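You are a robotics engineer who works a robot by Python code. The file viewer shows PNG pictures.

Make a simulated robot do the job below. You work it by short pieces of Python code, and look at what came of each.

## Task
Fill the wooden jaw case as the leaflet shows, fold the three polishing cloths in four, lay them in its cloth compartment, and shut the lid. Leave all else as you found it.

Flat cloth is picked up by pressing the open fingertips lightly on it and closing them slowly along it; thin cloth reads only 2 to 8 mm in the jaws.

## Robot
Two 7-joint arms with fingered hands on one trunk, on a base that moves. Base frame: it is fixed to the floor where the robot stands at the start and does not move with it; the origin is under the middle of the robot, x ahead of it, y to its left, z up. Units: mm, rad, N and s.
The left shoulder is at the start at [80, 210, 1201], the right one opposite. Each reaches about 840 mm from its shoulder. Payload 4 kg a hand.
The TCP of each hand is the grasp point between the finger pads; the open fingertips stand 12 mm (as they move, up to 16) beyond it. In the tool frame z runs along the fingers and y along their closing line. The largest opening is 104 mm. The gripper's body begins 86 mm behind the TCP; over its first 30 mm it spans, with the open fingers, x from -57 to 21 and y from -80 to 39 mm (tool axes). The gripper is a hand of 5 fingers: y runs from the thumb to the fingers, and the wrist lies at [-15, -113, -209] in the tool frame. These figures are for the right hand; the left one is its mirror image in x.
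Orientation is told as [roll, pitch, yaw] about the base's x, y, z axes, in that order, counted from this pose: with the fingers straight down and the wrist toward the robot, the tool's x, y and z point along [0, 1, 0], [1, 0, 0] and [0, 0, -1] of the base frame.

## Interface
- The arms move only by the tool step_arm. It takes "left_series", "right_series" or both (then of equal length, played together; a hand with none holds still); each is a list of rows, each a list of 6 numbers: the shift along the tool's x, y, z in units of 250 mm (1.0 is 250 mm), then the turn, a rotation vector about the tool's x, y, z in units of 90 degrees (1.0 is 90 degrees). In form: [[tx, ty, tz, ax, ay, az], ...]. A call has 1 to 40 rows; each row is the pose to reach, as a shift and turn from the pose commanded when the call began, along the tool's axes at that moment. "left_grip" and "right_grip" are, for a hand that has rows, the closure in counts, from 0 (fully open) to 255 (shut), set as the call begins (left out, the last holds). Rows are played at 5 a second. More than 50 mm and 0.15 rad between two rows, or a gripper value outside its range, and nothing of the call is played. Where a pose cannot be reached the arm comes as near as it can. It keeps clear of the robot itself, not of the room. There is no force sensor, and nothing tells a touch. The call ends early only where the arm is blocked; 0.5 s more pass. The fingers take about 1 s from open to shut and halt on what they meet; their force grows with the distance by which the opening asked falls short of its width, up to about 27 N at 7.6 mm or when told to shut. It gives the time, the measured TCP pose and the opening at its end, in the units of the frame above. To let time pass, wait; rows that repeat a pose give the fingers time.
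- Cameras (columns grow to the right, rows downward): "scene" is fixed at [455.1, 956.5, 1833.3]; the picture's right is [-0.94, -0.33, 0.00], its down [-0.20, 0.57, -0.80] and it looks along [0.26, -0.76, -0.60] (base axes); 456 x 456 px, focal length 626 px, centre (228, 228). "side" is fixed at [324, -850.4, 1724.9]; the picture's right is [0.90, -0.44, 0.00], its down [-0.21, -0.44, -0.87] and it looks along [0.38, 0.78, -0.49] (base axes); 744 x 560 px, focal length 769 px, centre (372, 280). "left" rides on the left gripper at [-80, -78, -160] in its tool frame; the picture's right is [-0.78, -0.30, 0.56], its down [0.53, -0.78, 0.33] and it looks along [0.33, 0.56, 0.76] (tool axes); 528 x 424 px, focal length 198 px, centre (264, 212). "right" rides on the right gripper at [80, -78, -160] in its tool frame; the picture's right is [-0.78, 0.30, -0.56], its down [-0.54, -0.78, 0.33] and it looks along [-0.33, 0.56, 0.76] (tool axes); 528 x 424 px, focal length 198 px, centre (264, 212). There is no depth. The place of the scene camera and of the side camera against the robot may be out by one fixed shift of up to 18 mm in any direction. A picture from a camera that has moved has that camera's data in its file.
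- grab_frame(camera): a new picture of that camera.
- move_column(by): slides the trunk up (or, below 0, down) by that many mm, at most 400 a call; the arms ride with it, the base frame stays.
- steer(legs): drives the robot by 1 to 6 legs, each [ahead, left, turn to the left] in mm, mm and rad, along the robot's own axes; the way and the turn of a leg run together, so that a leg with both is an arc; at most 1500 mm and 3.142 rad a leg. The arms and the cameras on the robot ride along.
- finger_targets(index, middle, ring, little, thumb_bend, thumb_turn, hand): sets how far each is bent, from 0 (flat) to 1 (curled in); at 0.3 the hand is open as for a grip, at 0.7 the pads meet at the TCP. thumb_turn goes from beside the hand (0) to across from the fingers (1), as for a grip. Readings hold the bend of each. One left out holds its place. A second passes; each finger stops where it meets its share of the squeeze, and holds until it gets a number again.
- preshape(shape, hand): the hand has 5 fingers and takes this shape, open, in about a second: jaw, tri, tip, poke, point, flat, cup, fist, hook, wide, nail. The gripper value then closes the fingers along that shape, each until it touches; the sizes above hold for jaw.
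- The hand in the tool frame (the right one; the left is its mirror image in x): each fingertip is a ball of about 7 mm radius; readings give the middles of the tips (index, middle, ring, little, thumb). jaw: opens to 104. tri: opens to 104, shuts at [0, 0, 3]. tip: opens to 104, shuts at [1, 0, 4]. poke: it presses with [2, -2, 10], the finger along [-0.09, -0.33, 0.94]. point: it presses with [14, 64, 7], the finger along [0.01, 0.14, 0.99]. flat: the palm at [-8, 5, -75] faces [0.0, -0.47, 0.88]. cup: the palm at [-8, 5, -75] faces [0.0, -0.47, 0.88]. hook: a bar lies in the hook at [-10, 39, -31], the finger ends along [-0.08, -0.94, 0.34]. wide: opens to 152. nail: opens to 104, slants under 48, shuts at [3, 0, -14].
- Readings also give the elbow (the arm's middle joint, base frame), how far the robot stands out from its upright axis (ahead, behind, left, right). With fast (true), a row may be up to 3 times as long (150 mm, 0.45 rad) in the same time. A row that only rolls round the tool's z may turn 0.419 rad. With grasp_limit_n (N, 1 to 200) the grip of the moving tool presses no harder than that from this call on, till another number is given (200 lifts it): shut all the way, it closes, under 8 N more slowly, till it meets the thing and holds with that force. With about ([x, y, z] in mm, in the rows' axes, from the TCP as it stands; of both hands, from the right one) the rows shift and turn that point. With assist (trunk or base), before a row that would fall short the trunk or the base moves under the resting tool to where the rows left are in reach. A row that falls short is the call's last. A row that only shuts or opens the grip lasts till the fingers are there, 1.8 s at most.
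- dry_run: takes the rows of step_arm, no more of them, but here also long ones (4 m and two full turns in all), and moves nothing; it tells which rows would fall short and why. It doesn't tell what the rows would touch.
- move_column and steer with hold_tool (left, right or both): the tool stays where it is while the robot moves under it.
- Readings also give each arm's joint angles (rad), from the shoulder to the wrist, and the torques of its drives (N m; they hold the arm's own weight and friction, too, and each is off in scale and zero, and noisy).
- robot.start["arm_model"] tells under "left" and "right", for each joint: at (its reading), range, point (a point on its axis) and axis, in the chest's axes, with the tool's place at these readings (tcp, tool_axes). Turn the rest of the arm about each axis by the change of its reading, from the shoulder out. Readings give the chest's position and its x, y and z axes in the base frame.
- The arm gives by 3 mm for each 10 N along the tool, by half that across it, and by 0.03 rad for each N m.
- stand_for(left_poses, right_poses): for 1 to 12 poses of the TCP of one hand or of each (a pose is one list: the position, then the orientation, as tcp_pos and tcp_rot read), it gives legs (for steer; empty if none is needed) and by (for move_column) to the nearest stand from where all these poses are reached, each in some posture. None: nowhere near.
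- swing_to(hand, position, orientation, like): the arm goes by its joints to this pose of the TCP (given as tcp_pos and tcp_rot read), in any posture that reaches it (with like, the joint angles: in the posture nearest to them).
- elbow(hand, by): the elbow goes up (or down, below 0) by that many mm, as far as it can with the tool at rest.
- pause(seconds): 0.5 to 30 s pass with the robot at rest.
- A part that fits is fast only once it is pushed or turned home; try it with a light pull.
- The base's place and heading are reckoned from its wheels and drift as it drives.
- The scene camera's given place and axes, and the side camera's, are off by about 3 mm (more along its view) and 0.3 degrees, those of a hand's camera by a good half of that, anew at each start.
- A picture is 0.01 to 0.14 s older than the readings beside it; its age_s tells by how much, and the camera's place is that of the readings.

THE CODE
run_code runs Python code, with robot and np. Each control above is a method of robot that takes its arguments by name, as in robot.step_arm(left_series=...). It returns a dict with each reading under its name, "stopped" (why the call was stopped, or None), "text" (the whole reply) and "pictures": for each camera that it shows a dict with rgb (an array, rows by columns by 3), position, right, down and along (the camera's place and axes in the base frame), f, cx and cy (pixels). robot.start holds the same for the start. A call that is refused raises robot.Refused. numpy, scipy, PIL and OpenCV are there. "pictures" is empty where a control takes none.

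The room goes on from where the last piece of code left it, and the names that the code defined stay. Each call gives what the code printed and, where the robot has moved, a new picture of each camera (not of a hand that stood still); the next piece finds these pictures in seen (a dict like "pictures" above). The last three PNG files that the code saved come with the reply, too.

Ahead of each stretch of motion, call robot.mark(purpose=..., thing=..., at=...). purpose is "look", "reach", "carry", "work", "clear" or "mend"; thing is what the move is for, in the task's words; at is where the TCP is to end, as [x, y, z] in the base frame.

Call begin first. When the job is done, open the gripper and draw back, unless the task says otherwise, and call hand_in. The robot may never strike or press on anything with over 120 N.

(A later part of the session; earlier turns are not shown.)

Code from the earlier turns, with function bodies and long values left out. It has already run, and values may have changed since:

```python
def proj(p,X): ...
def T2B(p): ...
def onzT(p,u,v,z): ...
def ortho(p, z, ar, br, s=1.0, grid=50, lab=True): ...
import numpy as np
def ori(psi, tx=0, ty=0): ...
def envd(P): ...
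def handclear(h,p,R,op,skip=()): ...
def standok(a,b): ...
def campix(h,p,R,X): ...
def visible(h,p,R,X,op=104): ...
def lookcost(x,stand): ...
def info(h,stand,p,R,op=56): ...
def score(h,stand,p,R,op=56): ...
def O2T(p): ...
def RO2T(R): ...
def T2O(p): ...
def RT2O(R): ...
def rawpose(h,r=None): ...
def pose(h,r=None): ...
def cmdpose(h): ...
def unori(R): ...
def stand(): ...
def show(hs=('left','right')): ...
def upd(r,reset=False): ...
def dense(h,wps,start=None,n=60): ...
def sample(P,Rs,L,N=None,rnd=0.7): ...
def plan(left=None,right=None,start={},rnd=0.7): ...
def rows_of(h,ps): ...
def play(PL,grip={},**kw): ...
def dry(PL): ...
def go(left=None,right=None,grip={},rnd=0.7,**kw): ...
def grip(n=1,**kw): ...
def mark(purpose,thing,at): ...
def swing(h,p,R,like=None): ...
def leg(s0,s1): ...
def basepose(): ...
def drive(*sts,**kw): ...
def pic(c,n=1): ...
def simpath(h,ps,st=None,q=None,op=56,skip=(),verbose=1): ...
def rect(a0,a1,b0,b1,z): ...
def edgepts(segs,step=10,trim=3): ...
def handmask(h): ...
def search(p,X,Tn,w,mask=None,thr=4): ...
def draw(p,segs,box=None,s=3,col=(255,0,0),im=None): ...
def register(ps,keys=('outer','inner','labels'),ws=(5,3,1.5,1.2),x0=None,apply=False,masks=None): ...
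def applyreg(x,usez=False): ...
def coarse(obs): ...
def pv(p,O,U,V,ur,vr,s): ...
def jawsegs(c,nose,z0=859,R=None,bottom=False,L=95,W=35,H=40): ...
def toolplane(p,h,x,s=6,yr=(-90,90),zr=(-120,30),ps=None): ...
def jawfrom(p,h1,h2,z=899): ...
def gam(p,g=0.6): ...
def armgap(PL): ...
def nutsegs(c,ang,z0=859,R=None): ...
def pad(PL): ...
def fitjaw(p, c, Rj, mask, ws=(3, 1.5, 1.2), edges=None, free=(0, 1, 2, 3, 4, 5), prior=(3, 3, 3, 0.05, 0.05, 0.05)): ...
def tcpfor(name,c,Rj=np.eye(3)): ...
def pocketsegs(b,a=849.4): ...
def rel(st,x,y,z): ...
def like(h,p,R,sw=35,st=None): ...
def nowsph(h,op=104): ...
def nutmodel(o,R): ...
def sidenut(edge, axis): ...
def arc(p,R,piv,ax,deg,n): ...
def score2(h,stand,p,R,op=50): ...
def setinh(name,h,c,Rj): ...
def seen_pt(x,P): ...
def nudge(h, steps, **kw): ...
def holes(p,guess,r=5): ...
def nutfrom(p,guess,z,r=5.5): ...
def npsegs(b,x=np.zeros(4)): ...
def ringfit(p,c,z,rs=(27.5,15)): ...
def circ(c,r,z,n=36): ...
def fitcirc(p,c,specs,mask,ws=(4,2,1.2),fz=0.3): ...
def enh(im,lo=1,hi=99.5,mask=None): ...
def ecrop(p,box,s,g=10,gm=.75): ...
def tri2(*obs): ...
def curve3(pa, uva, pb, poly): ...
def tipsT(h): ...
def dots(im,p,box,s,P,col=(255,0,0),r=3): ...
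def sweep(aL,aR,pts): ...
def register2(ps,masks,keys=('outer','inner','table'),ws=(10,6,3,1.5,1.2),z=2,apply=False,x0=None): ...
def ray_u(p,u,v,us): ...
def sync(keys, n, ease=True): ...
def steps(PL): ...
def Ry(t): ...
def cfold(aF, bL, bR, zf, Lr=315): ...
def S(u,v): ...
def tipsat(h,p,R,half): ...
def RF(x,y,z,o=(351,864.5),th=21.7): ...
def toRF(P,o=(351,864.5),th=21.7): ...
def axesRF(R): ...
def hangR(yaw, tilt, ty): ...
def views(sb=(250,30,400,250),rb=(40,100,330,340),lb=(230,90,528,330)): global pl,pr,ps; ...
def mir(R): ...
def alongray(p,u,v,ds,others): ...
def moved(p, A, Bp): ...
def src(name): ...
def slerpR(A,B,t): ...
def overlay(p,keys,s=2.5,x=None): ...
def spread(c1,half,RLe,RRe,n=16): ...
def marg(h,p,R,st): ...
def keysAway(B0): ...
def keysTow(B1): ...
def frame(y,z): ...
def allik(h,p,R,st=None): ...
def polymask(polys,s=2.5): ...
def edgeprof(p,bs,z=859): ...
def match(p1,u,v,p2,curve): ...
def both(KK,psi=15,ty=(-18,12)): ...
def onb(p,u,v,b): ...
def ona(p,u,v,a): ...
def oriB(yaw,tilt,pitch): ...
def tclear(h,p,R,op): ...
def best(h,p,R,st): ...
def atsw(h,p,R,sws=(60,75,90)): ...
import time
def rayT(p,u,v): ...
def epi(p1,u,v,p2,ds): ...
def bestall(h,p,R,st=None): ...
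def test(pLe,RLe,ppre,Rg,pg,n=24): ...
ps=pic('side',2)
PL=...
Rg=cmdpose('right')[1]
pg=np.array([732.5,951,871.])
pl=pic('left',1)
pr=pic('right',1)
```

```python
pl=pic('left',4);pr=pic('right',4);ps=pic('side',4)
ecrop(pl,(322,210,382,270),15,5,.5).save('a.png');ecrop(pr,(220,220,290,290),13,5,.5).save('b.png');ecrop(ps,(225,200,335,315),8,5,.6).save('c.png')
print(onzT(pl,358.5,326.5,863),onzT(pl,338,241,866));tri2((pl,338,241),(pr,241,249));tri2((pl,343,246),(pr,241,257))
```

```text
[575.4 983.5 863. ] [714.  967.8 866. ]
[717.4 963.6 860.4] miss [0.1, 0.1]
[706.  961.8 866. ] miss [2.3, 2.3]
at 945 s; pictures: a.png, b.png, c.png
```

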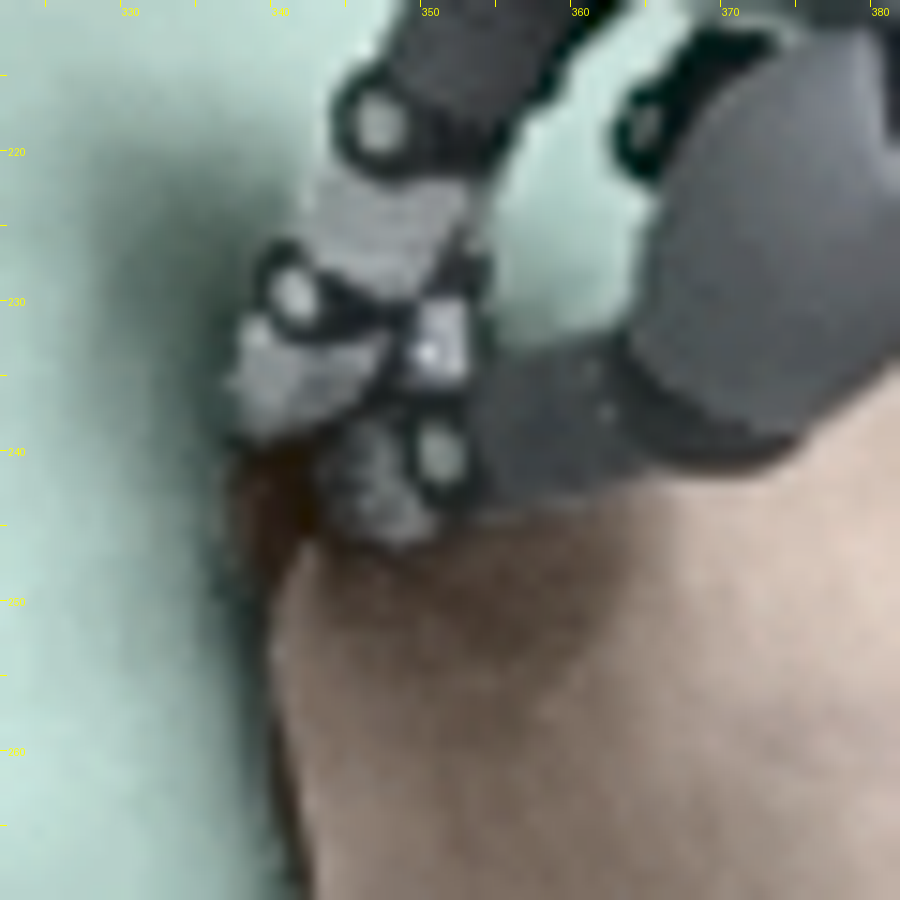

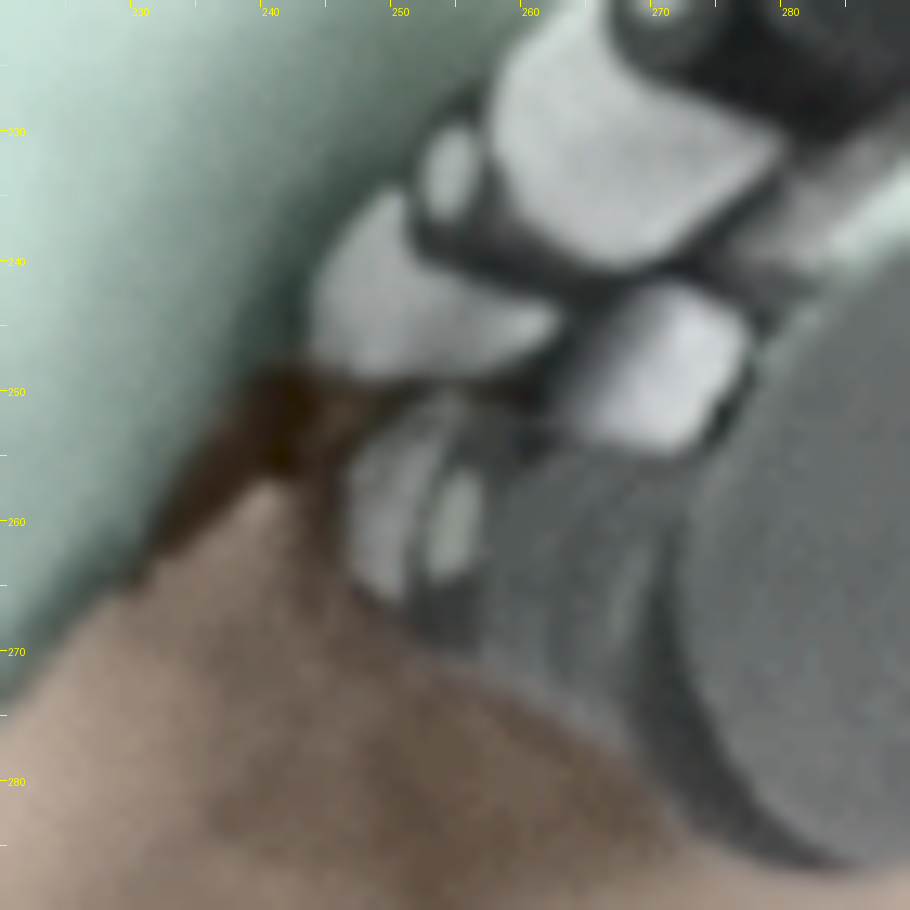

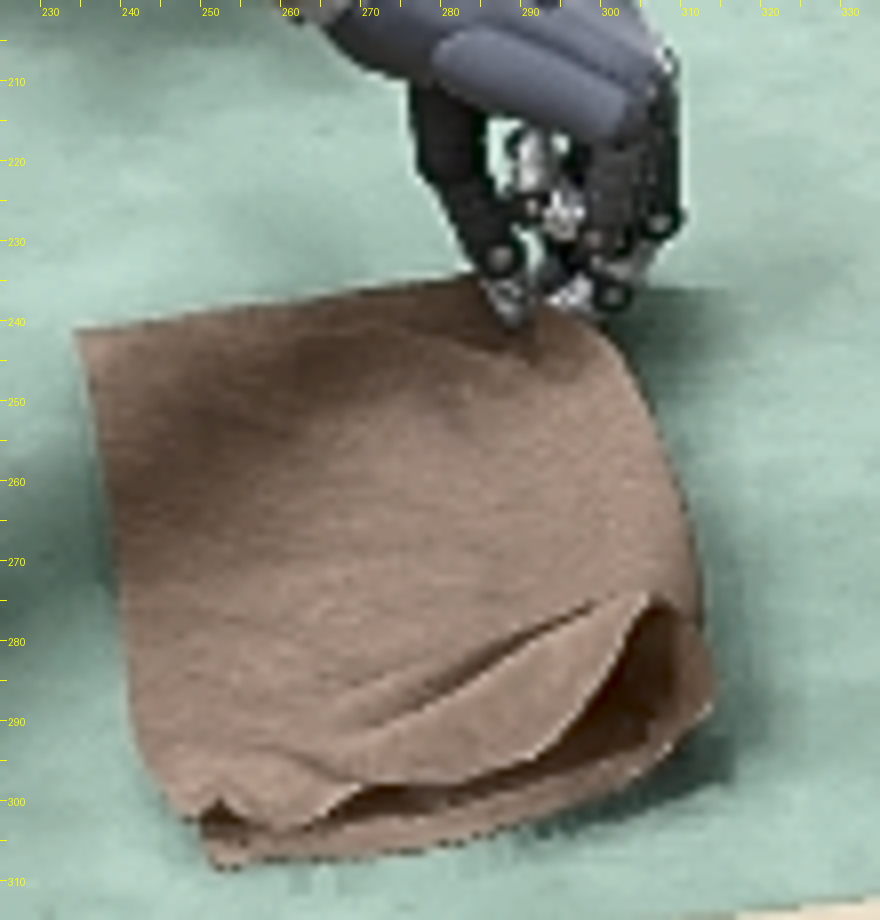

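```python
p0,R0=cmdpose('right')
mark('carry','brown cloth',p0+[0,0,28])
play({'right':[(p0,R0),(p0+[0,0,4],R0),(p0+[0,0,11],R0),(p0+[0,0,20],R0),(p0+[0,0,28],R0)]},{'right':255},grasp_limit_n=200);show(['right'])
time.sleep(1)
pl=pic('left',3);pr=pic('right',3);ps=pic('side',3)
ecrop(pl,(300,180,420,335),7,10,.5).save('a.png');ecrop(pr,(170,200,310,340),7,10,.5).save('b.png');ecrop(ps,(225,200,335,315),8,5,.6).save('c.png')
```

```text
right joints allow a turn about the tool's z of: [0.873, -1.571]
t 946.7 stopped None stand [ 119.7  864.2   -2.  1222. ]
right [719.7 950.  899.4] [-0.8  0.2  3.3] open 0.0 tri q [-0.243, 1.004, -0.869, 0.979, 0.223, -1.29, 0.967] elb [ 429.  684. 1052.]
at 947 s; pictures: scene, right, side, a.png, b.png, c.png
```

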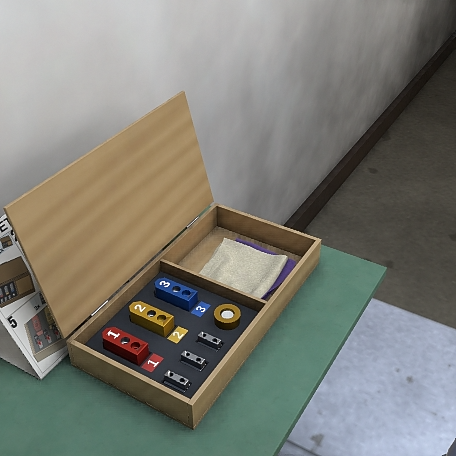

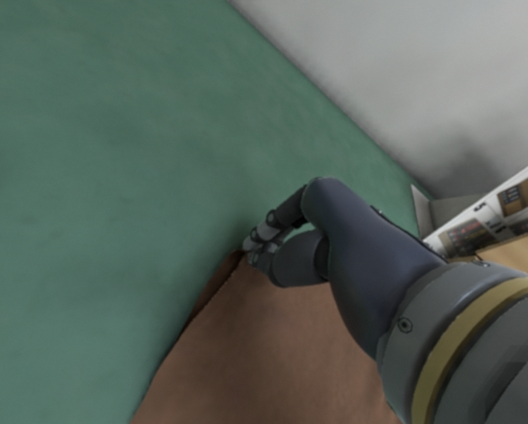

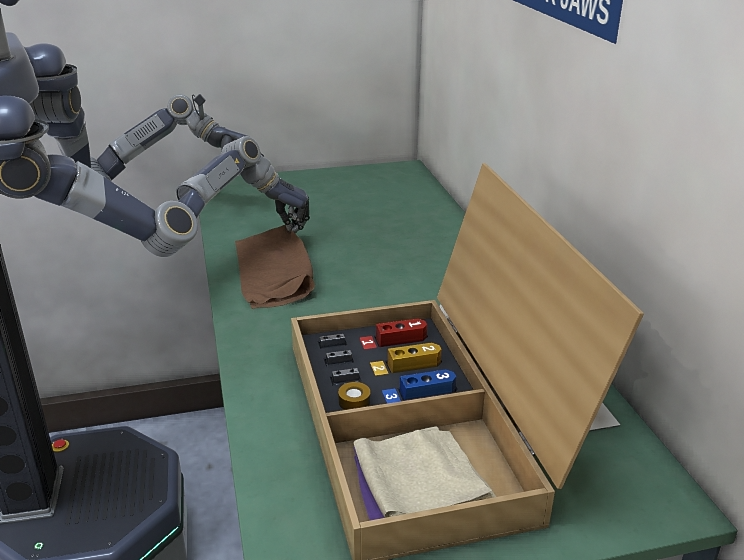

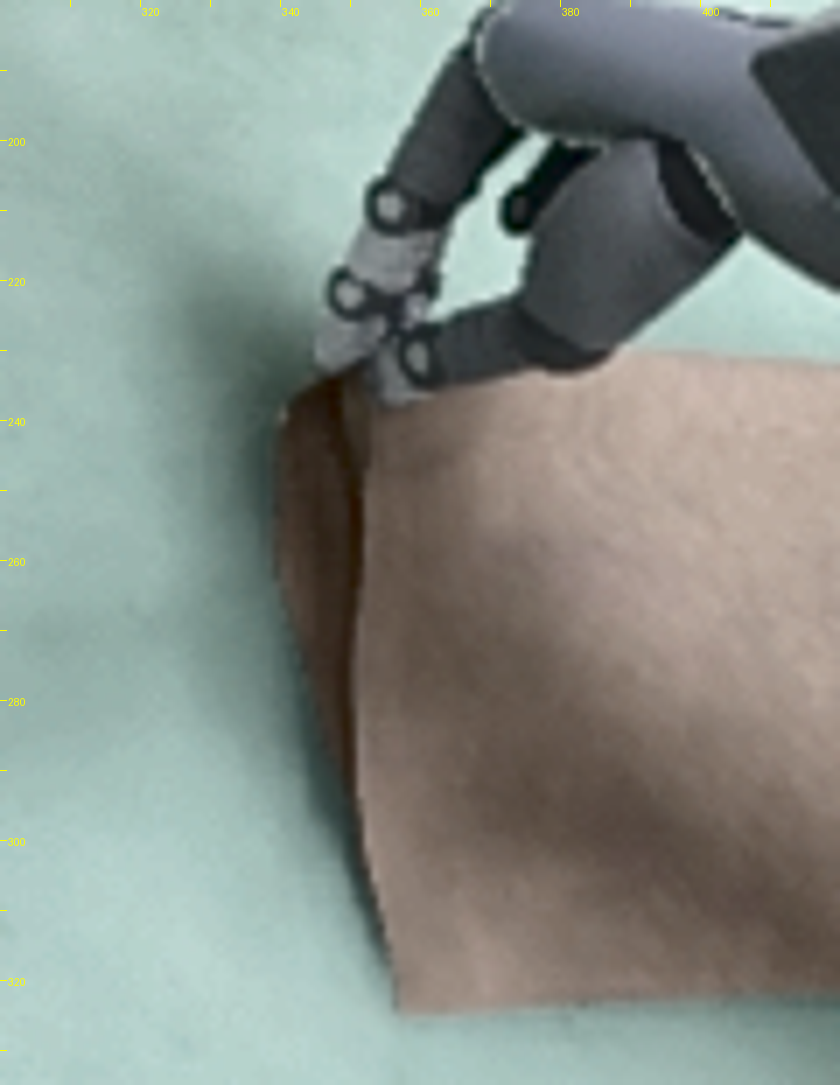

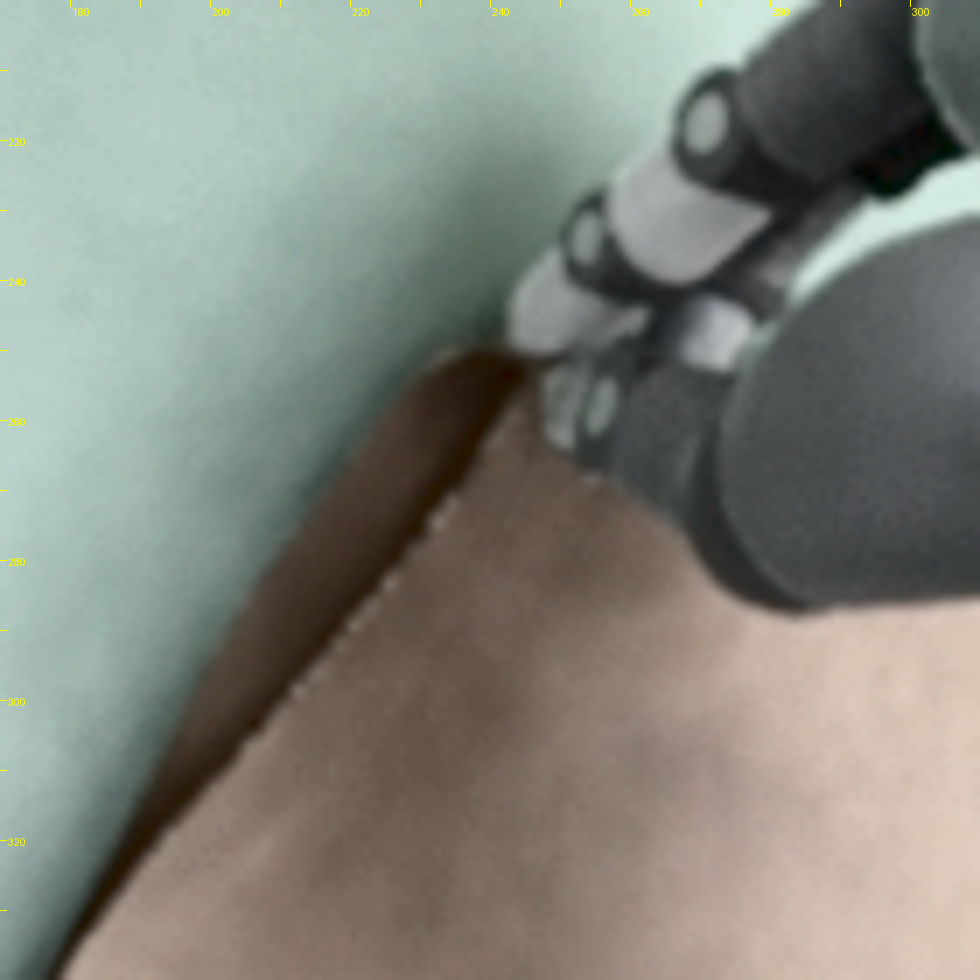

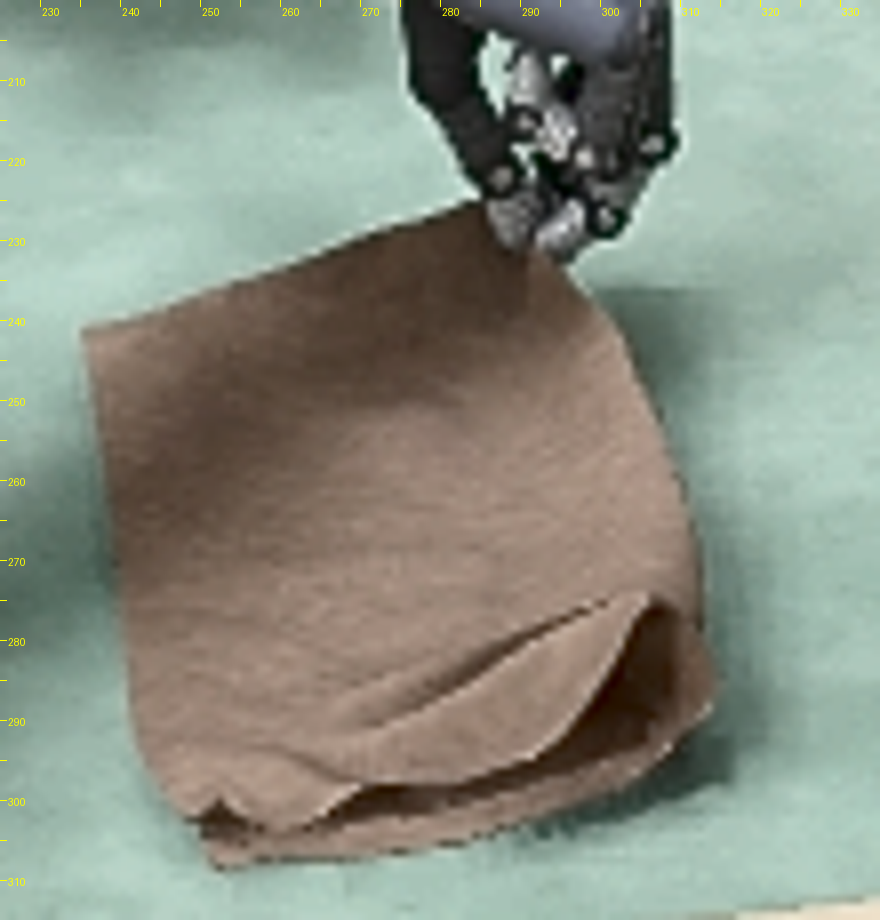

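```python
tri2((pl,340,238),(pr,234,250));print(onzT(pl,356,318,861),onzT(pl,356.5,324.5,863));tri2((pl,349,234),(pr,246,252))
p0,R0=cmdpose('right')
PL=sync({'right':[(p0,R0),(np.array([716,951,985.]),R0),(np.array([710,952,1072.]),ori(-1,-3,4))]},13);steps(PL);simpath('right',PL['right'],op=10)
mark('carry','brown cloth',(710,952,1072))
play(PL);show(['right'])
time.sleep(2.5)
pl=pic('left',3);pr=pic('right',3);ps=pic('side',3)
ecrop(pl,(300,150,528,370),4.5,10,.6).save('a.png');ecrop(pr,(110,220,320,400),5,10,.6).save('b.png');ecrop(ps,(220,140,335,300),6,10,.6).save('c.png')
```

```text
[719.1 964.5 869.9] miss [0.7, 0.7]
[586.8 981.4 861. ] [578.3 985.6 863. ]
[716. 958. 889.] miss [0.5, 0.5]
right max mm 16.7 max rad 0.01
right rows 13 clear (36.6, 'table', 3, 0) margin (0.38, 6, 12) end sw 42 [-0.25  1.25 -0.78  1.15  0.31 -1.63  0.91]
right joints allow a turn about the tool's z of: [1.047, -1.92]
t 949.8 stopped None stand [ 118.2  864.1   -2.  1220.8]
right [ 709.7  952.4 1073.5] [-1.1 -3.   3.9] open 0.0 tri q [-0.246, 1.265, -0.787, 1.154, 0.319, -1.635, 0.923] elb [ 469.  695. 1117.]
at 951 s; pictures: scene, right, side, a.png, b.png, c.png
```

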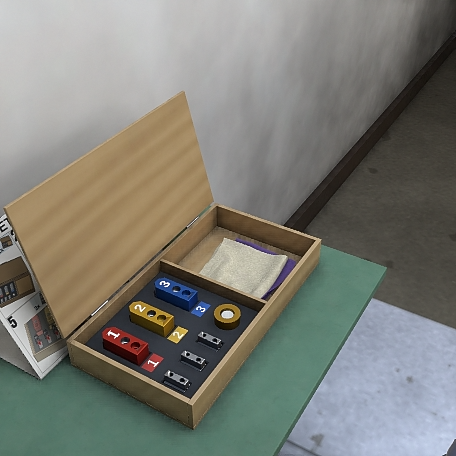

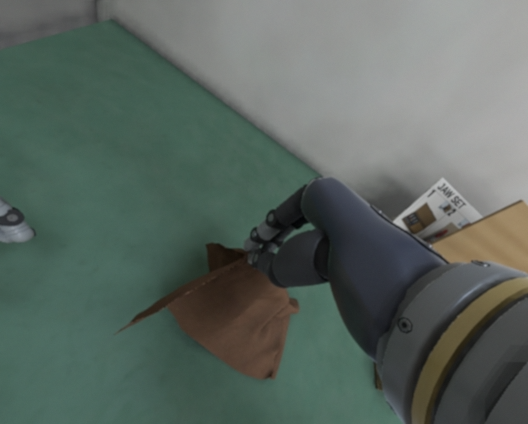

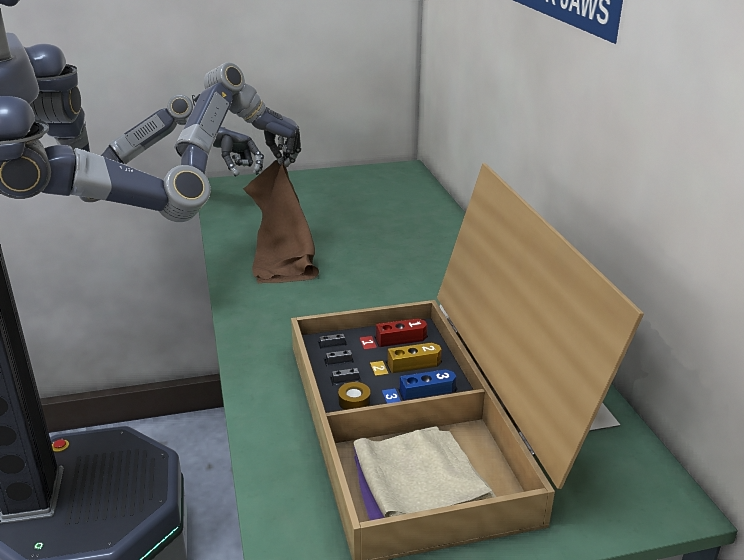

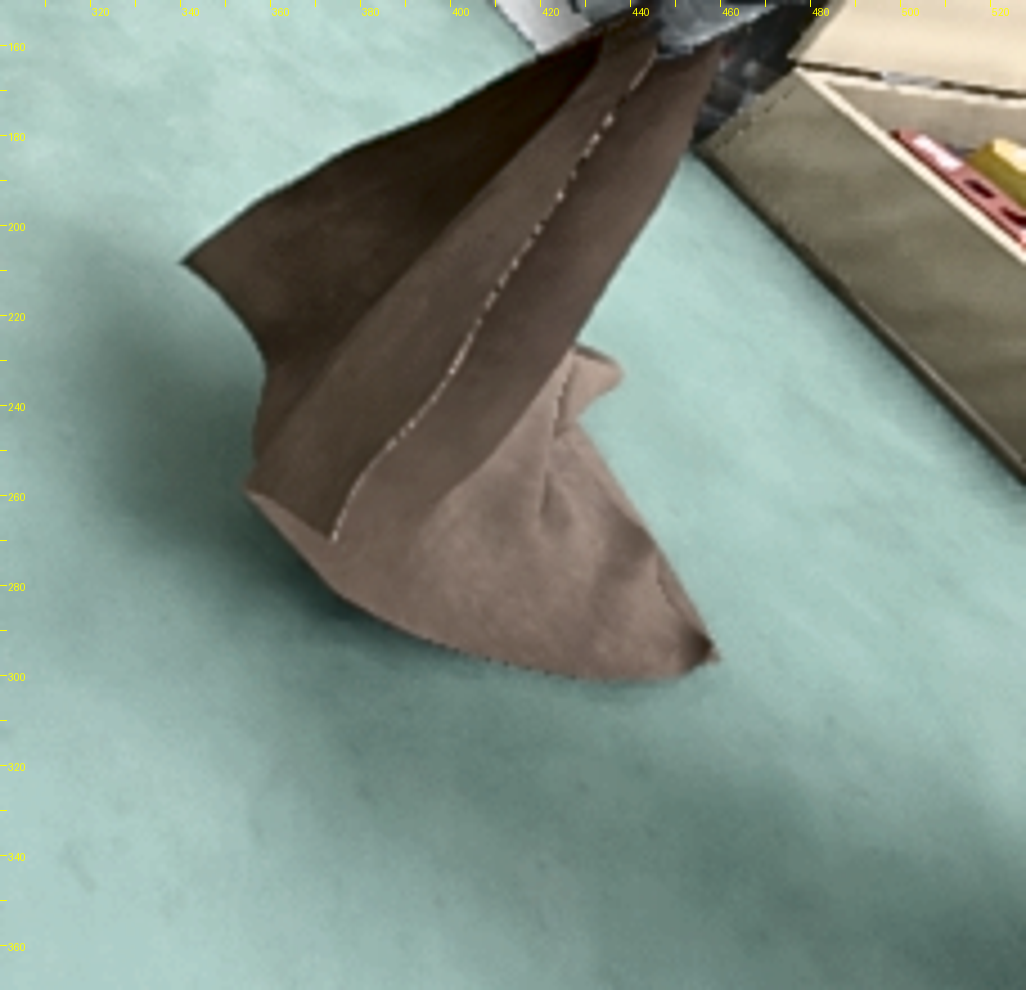

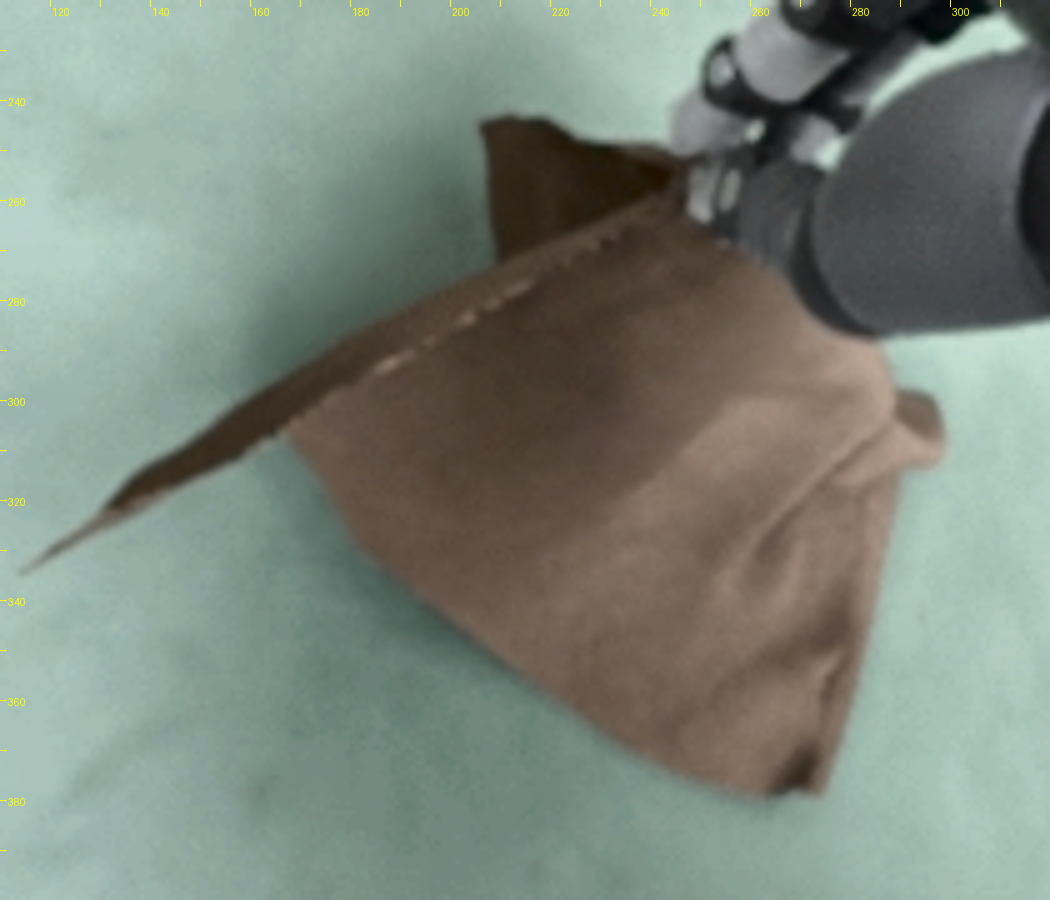

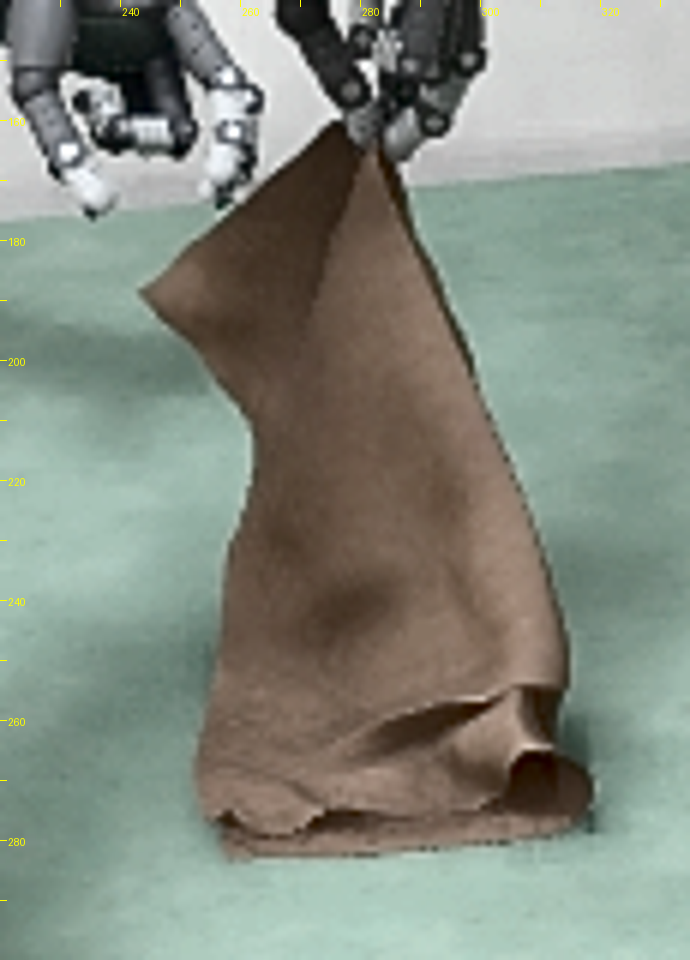

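```python
D=tri2((pl,374,270),(pr,114,335));tri2((pl,374,270),(ps,243,188.5));Cc=tri2((pl,340,208),(pr,206,245))
P=tipsT('right')[[0,1,4]].mean(0);print(P,np.linalg.norm(D-P),np.linalg.norm(Cc-P),np.linalg.norm(D-Cc))
ecrop(pl,(390,100,510,200),8,10,.5).save('a.png')
topS=[(114,335),(135,321),(160,309),(185,294),(215,277),(240,262)];topL=[(114,335),(133,320),(150,309),(165,302),(168,307),(183,330),(215,355)]
for uv in[(380,256),(390,245),(400,232),(420,200),(440,168)]:print('top side hem',match(pl,*uv,pr,topS))
for uv in[(367,266),(360,262),(354,259),(365,272),(375,282)]:print('top long hem',match(pl,*uv,pr,topL))
for uv in[(350,217),(358,228),(357,243)]:print('bot long hem',match(pl,*uv,pr,[(206,245),(207,255),(209,272),(212,290)]))
for uv in[(360,193),(380,182),(400,173),(420,162)]:print('bot side hem',match(pl,*uv,pr,[(206,245),(213,243),(220,244),(226,248),(245,250)]))
```

```text
[ 610.2 1027.1  982.7] miss [0.6, 0.6]
[ 611.2 1028.7  984.3] miss [1.0, 1.0]
[750.3 978.9 917.7] miss [0.3, 0.3]
[ 708.704  952.713 1070.191] 151.32221012092822 160.23875147093688 161.7490456104014
top side hem [array([ 624., 1018.,  989.])]
top side hem [array([ 629., 1013., 1002.])]
top side hem [array([ 639., 1004., 1013.])]
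top side hem [array([ 662.,  986., 1038.])]
top side hem [array([ 686.,  968., 1062.])]
top long hem [array([ 621., 1021.,  968.]), array([643., 976., 919.])]
top long hem [array([ 634., 1012.,  950.]), array([648., 986., 920.])]
top long hem [array([650., 998., 925.]), array([653., 993., 919.])]
top long hem [array([ 616., 1024.,  965.]), array([641., 968., 901.])]
top long hem [array([630., 944., 886.])]
bot long hem [array([731., 968., 919.])]
bot long hem [array([714., 954., 911.])]
bot long hem [array([707., 934., 872.])]
bot side hem ('min', np.float64(0.9), array([737., 979., 970.]))
bot side hem [array([ 723.,  978., 1006.])]
bot side hem [array([ 712.,  976., 1032.])]
bot side hem [array([ 703.,  975., 1056.])]
at 951 s; pictures: a.png
```

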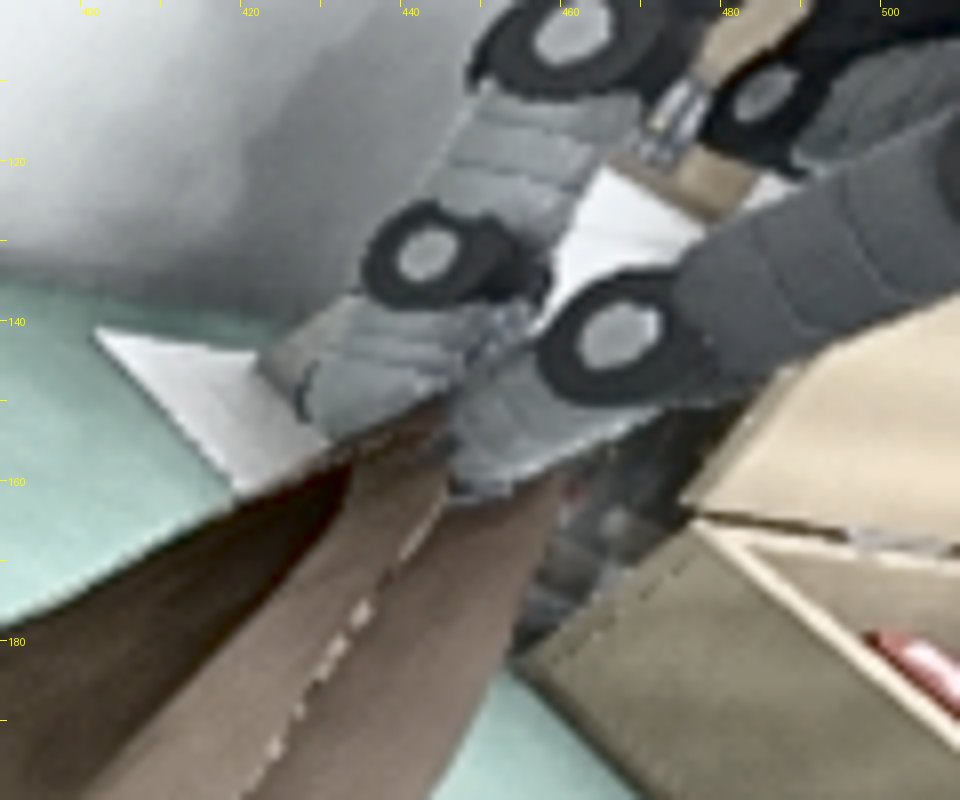

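```python
pR,RR=cmdpose('right');pL,RL=cmdpose('left')
K={'right':[(pR,RR),(np.array([695,915,1155.]),ori(2,-12,9)),(np.array([680,880,1240.]),ori(4,-20,14))],'left':[(pL,RL),(np.array([630,1115,1040.]),ori(12,-2,-50)),(np.array([628,1085,1095.]),ori(12,-3,-52))]}
PL=sync(K,14);steps(PL);simpath('left',PL['left'],op=38);simpath('right',PL['right'],op=10);print(min(armgap(PL)));dry(PL)
mark('carry','brown cloth',(680,880,1240))
play(PL);show()
time.sleep(3.4)
pl=pic('left',1);pr=pic('right',1);ps=pic('side',1)
time.sleep(1)
pl=pic('left',3);pr=pic('right',3);ps=pic('side',3)
ecrop(pl,(270,100,528,424),3.2,10,.6).save('a.png');ecrop(pr,(110,220,320,400),5,10,.6).save('b.png');ecrop(ps,(200,70,335,280),5,10,.6).save('c.png')
```

```text
right max mm 16.5 max rad 0.032
left max mm 11.0 max rad 0.009
left rows 14 clear (114.2, 'table', 3, 0) margin (0.53, 1, 0) end sw 27 [ 1.17  0.71 -0.77  1.94  1.15 -1.36  0.75]
right rows 14 clear (197.9, 'table', 35, 0) margin (0.26, 6, 13) end sw 42 [-0.01  1.39 -0.66  1.58  0.42 -1.75  0.9 ]
154
['every row is in reach']
left joints allow a turn about the tool's z of: [3.316, -2.793] | right joints allow a turn about the tool's z of: [0.524, -2.618]
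t 953.9 stopped None stand [ 119.5  863.3   -2.  1221.3]
left [ 626.9 1085.  1096.6] [ 12.   -3.2 -51.8] open 38.6 tri q [1.216, 0.749, -0.831, 1.946, 1.18, -1.323, 0.768] elb [ 262. 1254.  994.]
right [ 677.   879.2 1241. ] [  3.9 -19.9  14. ] open 0.0 tri q [-0.035, 1.377, -0.621, 1.595, 0.382, -1.773, 0.871] elb [ 482.  637. 1150.]
at 964 s; pictures: scene, right, left, side, a.png, b.png, c.png
```

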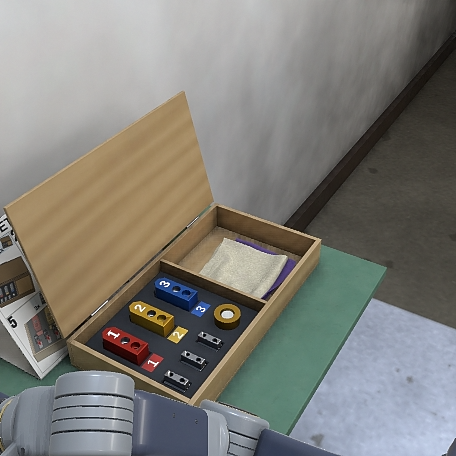

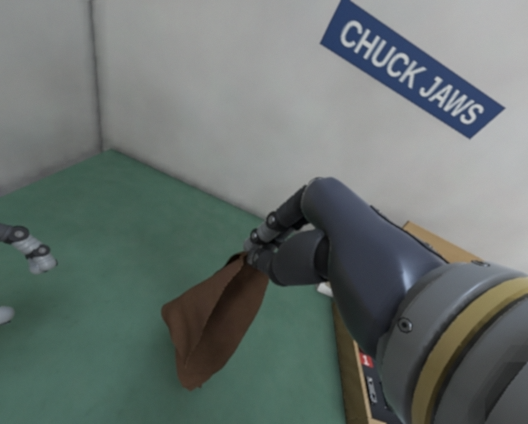

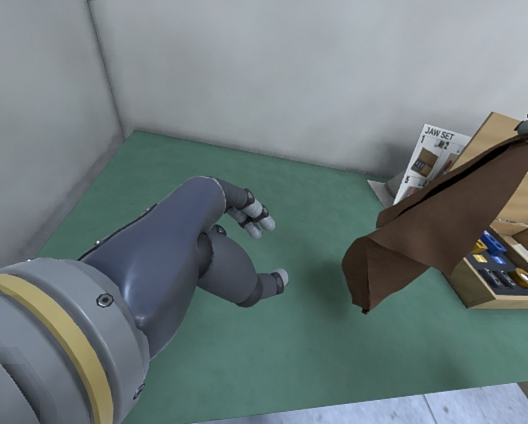

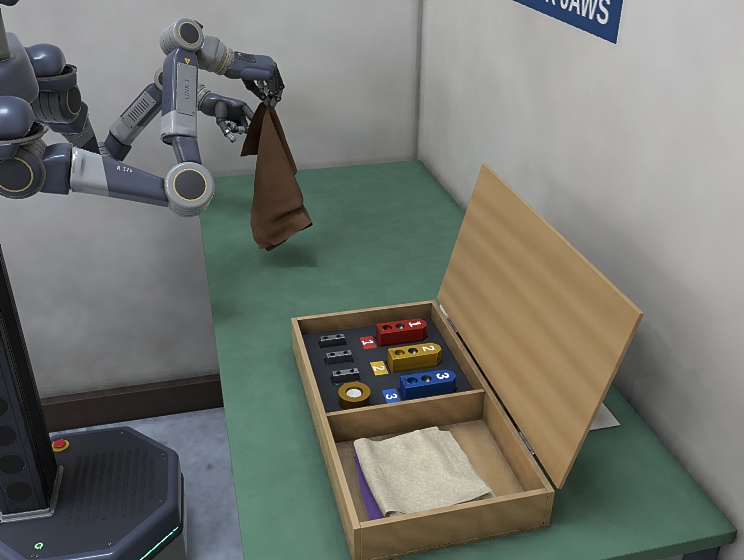

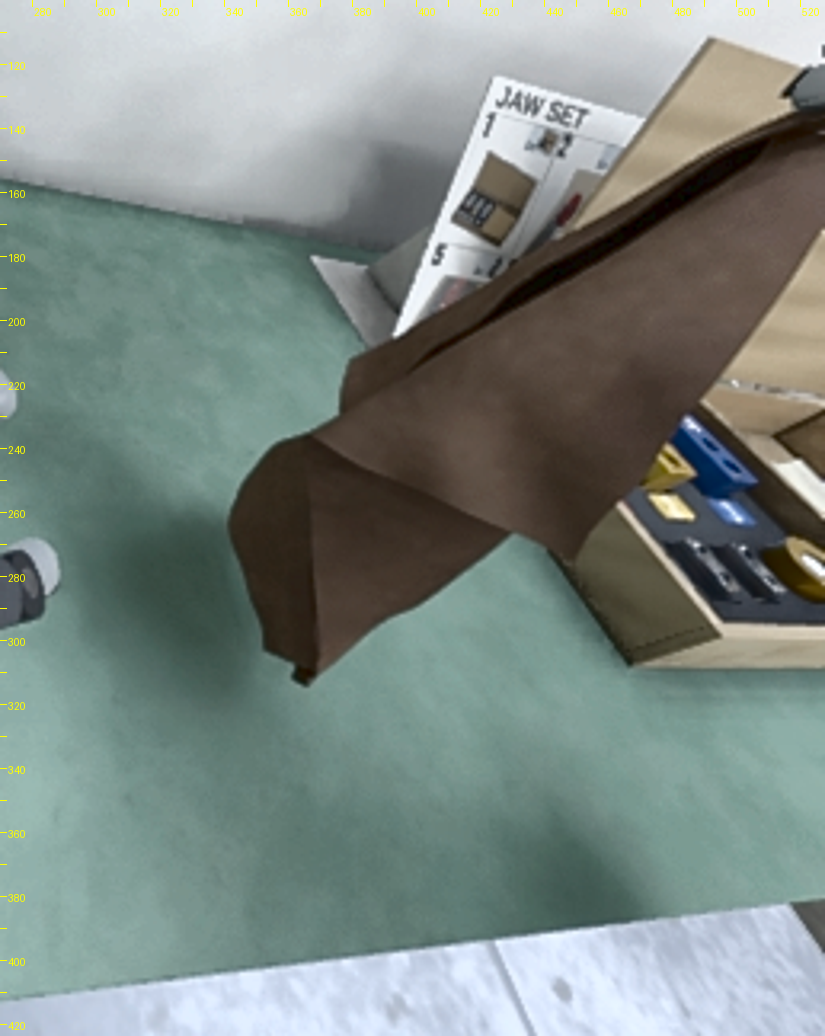

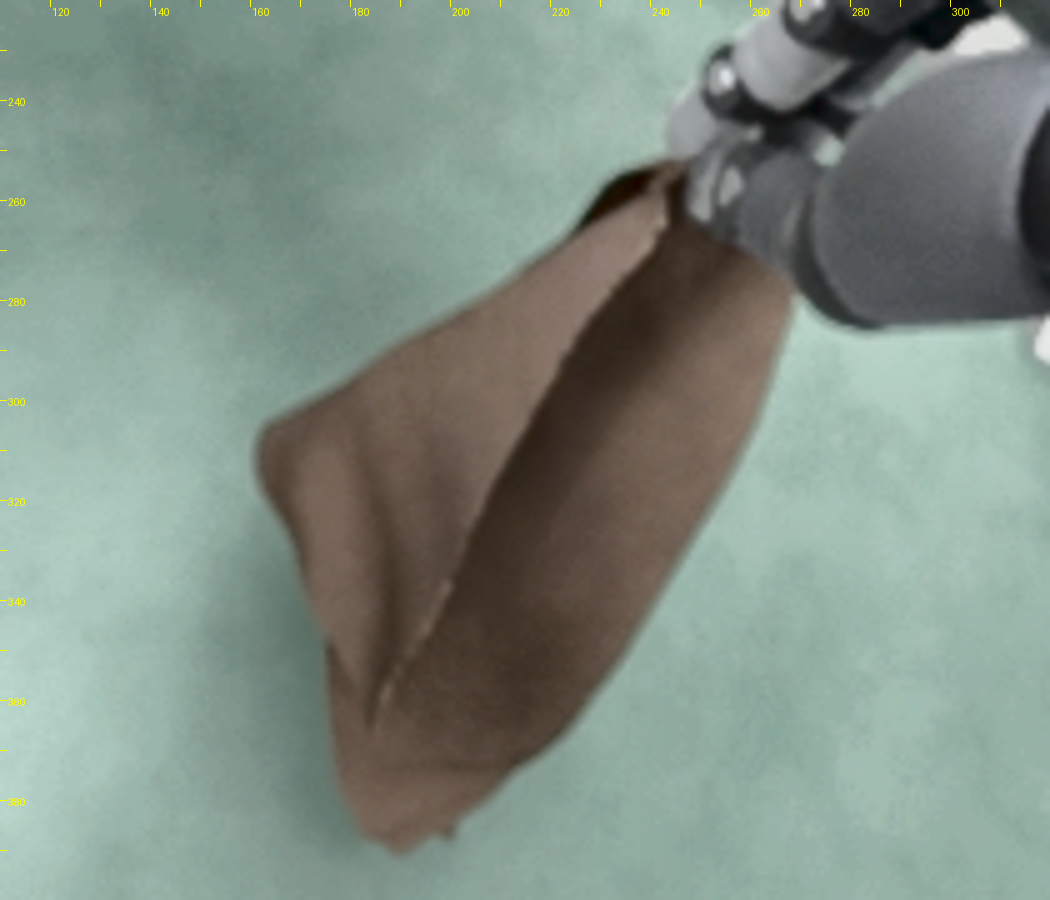

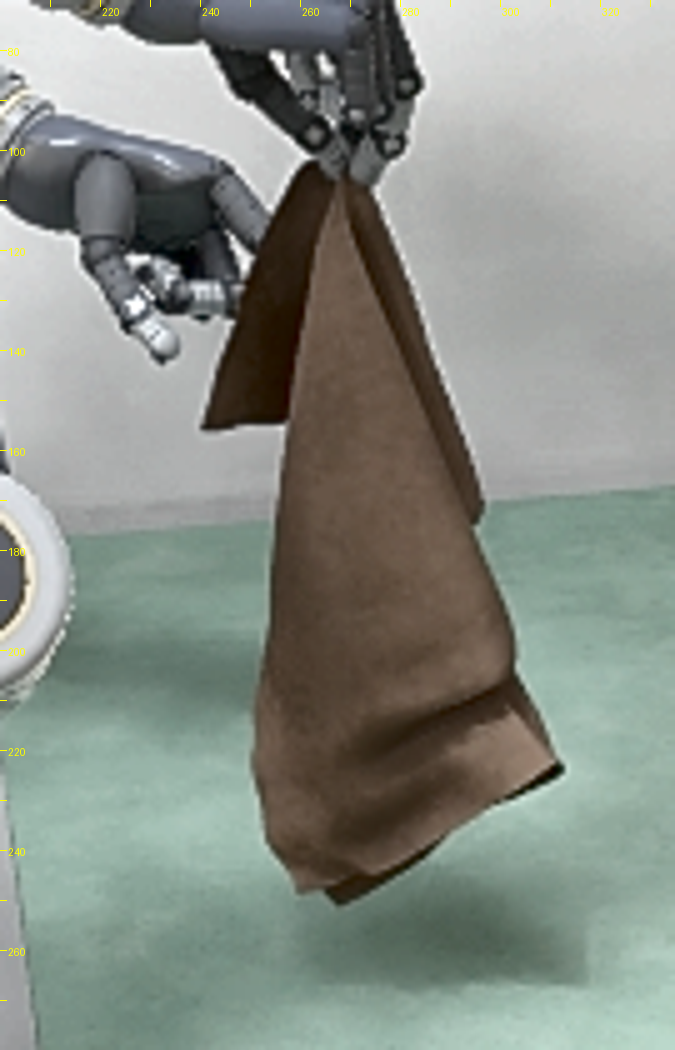

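```python
print('D');D=tri2((pl,449,276),(pr,184,366),(ps,240,156))
print('ridge top');tri2((pl,367,236),(pr,162,308))
print('C?');tri2((pl,379,212),(ps,296,173));tri2((pl,376,226),(ps,295,175))
print('bottom corners');tri2((pl,366,314),(ps,259,248.5));tri2((pl,352,303),(ps,268,251));tri2((pl,341,263),(ps,312,224))
ecrop(pl,(330,130,528,320),5.5,10,.45).save('a.png');ecrop(ps,(230,90,330,260),7,10,.5).save('c.png')
for uv in[(430,266),(400,252),(380,242)]:print(match(pl,*uv,pr,[(184,366),(177,350),(171,335),(164,320),(162,308)]))
for uv in[(460,260),(480,232),(500,208),(520,182)]:print('side hem',match(pl,*uv,pr,[(184,366),(193,349),(205,323),(225,288),(243,266)]))
```

```text
D
[ 602.4  896.5 1115.9] miss [1.3, 1.3, 1.0]
ridge top
[ 660.   948.5 1089. ] miss [4.5, 4.5]
C?
[ 726.9  882.8 1072.7] miss [3.2, 3.2]
[ 717.9  885.  1061.4] miss [5.7, 5.7]
bottom corners
[622.7 839.2 910.5] miss [1.5, 1.5]
[645.4 850.5 896.1] miss [0.1, 0.1]
[736.  868.7 935.1] miss [21.2, 21.2]
[array([ 615.,  910., 1112.])]
[array([ 634.,  931., 1105.])]
[array([ 650.,  945., 1099.])]
side hem [array([ 612.,  895., 1132.])]
side hem [array([ 625.,  896., 1162.])]
side hem [array([ 635.,  895., 1186.])]
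side hem [array([ 644.,  894., 1208.])]
at 964 s; pictures: a.png, c.png
```

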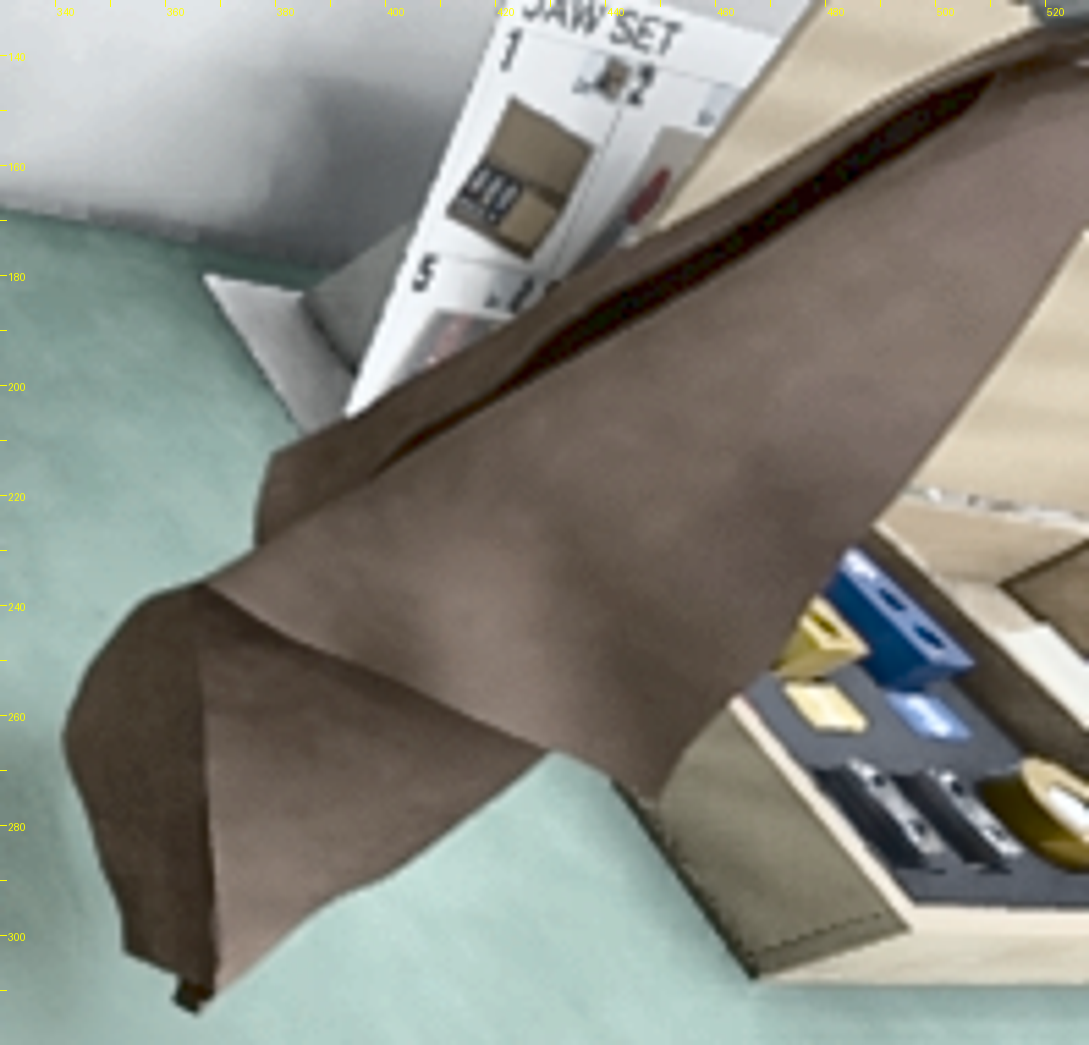

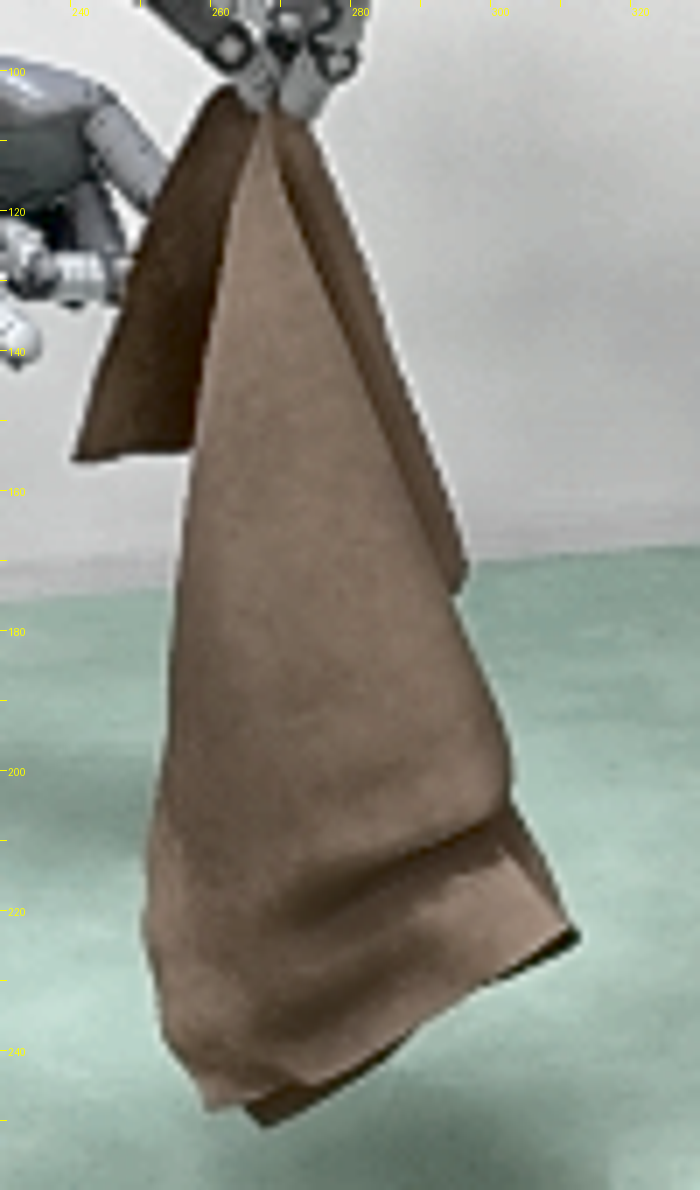

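```python
ecrop(pl,(335,255,405,325),13,5,.45).save('a.png');ecrop(ps,(245,205,320,260),13,5,.5).save('c.png');ecrop(pr,(165,345,235,400),13,5,.5).save('b.png')
tri2((pl,366,314),(ps,259,248.5),(pr,200,388));tri2((pl,368,310),(pr,190,391))
for X in [(622.7,839.2,910.5),(645.4,850.5,896.1)]:print(proj(pr,T2B(np.array(X))).round(1))
epi(ps,312,224,[pl,pr],range(1600,1800,25))
```

```text
[622.9 838.6 910.6] miss [1.7, 1.3, 0.5]
[615.3 858.1 941. ] miss [4.1, 4.1]
[199.3 388.2]
[196.9 372.2]
  1600 [ 722.  669. 1040.] [[459, 239], [320, 336]]
  1625 [ 726.  692. 1029.] [[444, 240], [307, 332]]
  1650 [ 730.  714. 1019.] [[430, 240], [294, 328]]
  1675 [ 733.  736. 1008.] [[416, 241], [282, 324]]
  1700 [737. 759. 997.] [[402, 241], [270, 320]]
  1725 [740. 781. 987.] [[389, 242], [258, 316]]
  1750 [744. 803. 976.] [[376, 242], [247, 313]]
  1775 [748. 826. 966.] [[363, 242], [235, 309]]
at 964 s; pictures: a.png, c.png, b.png
```

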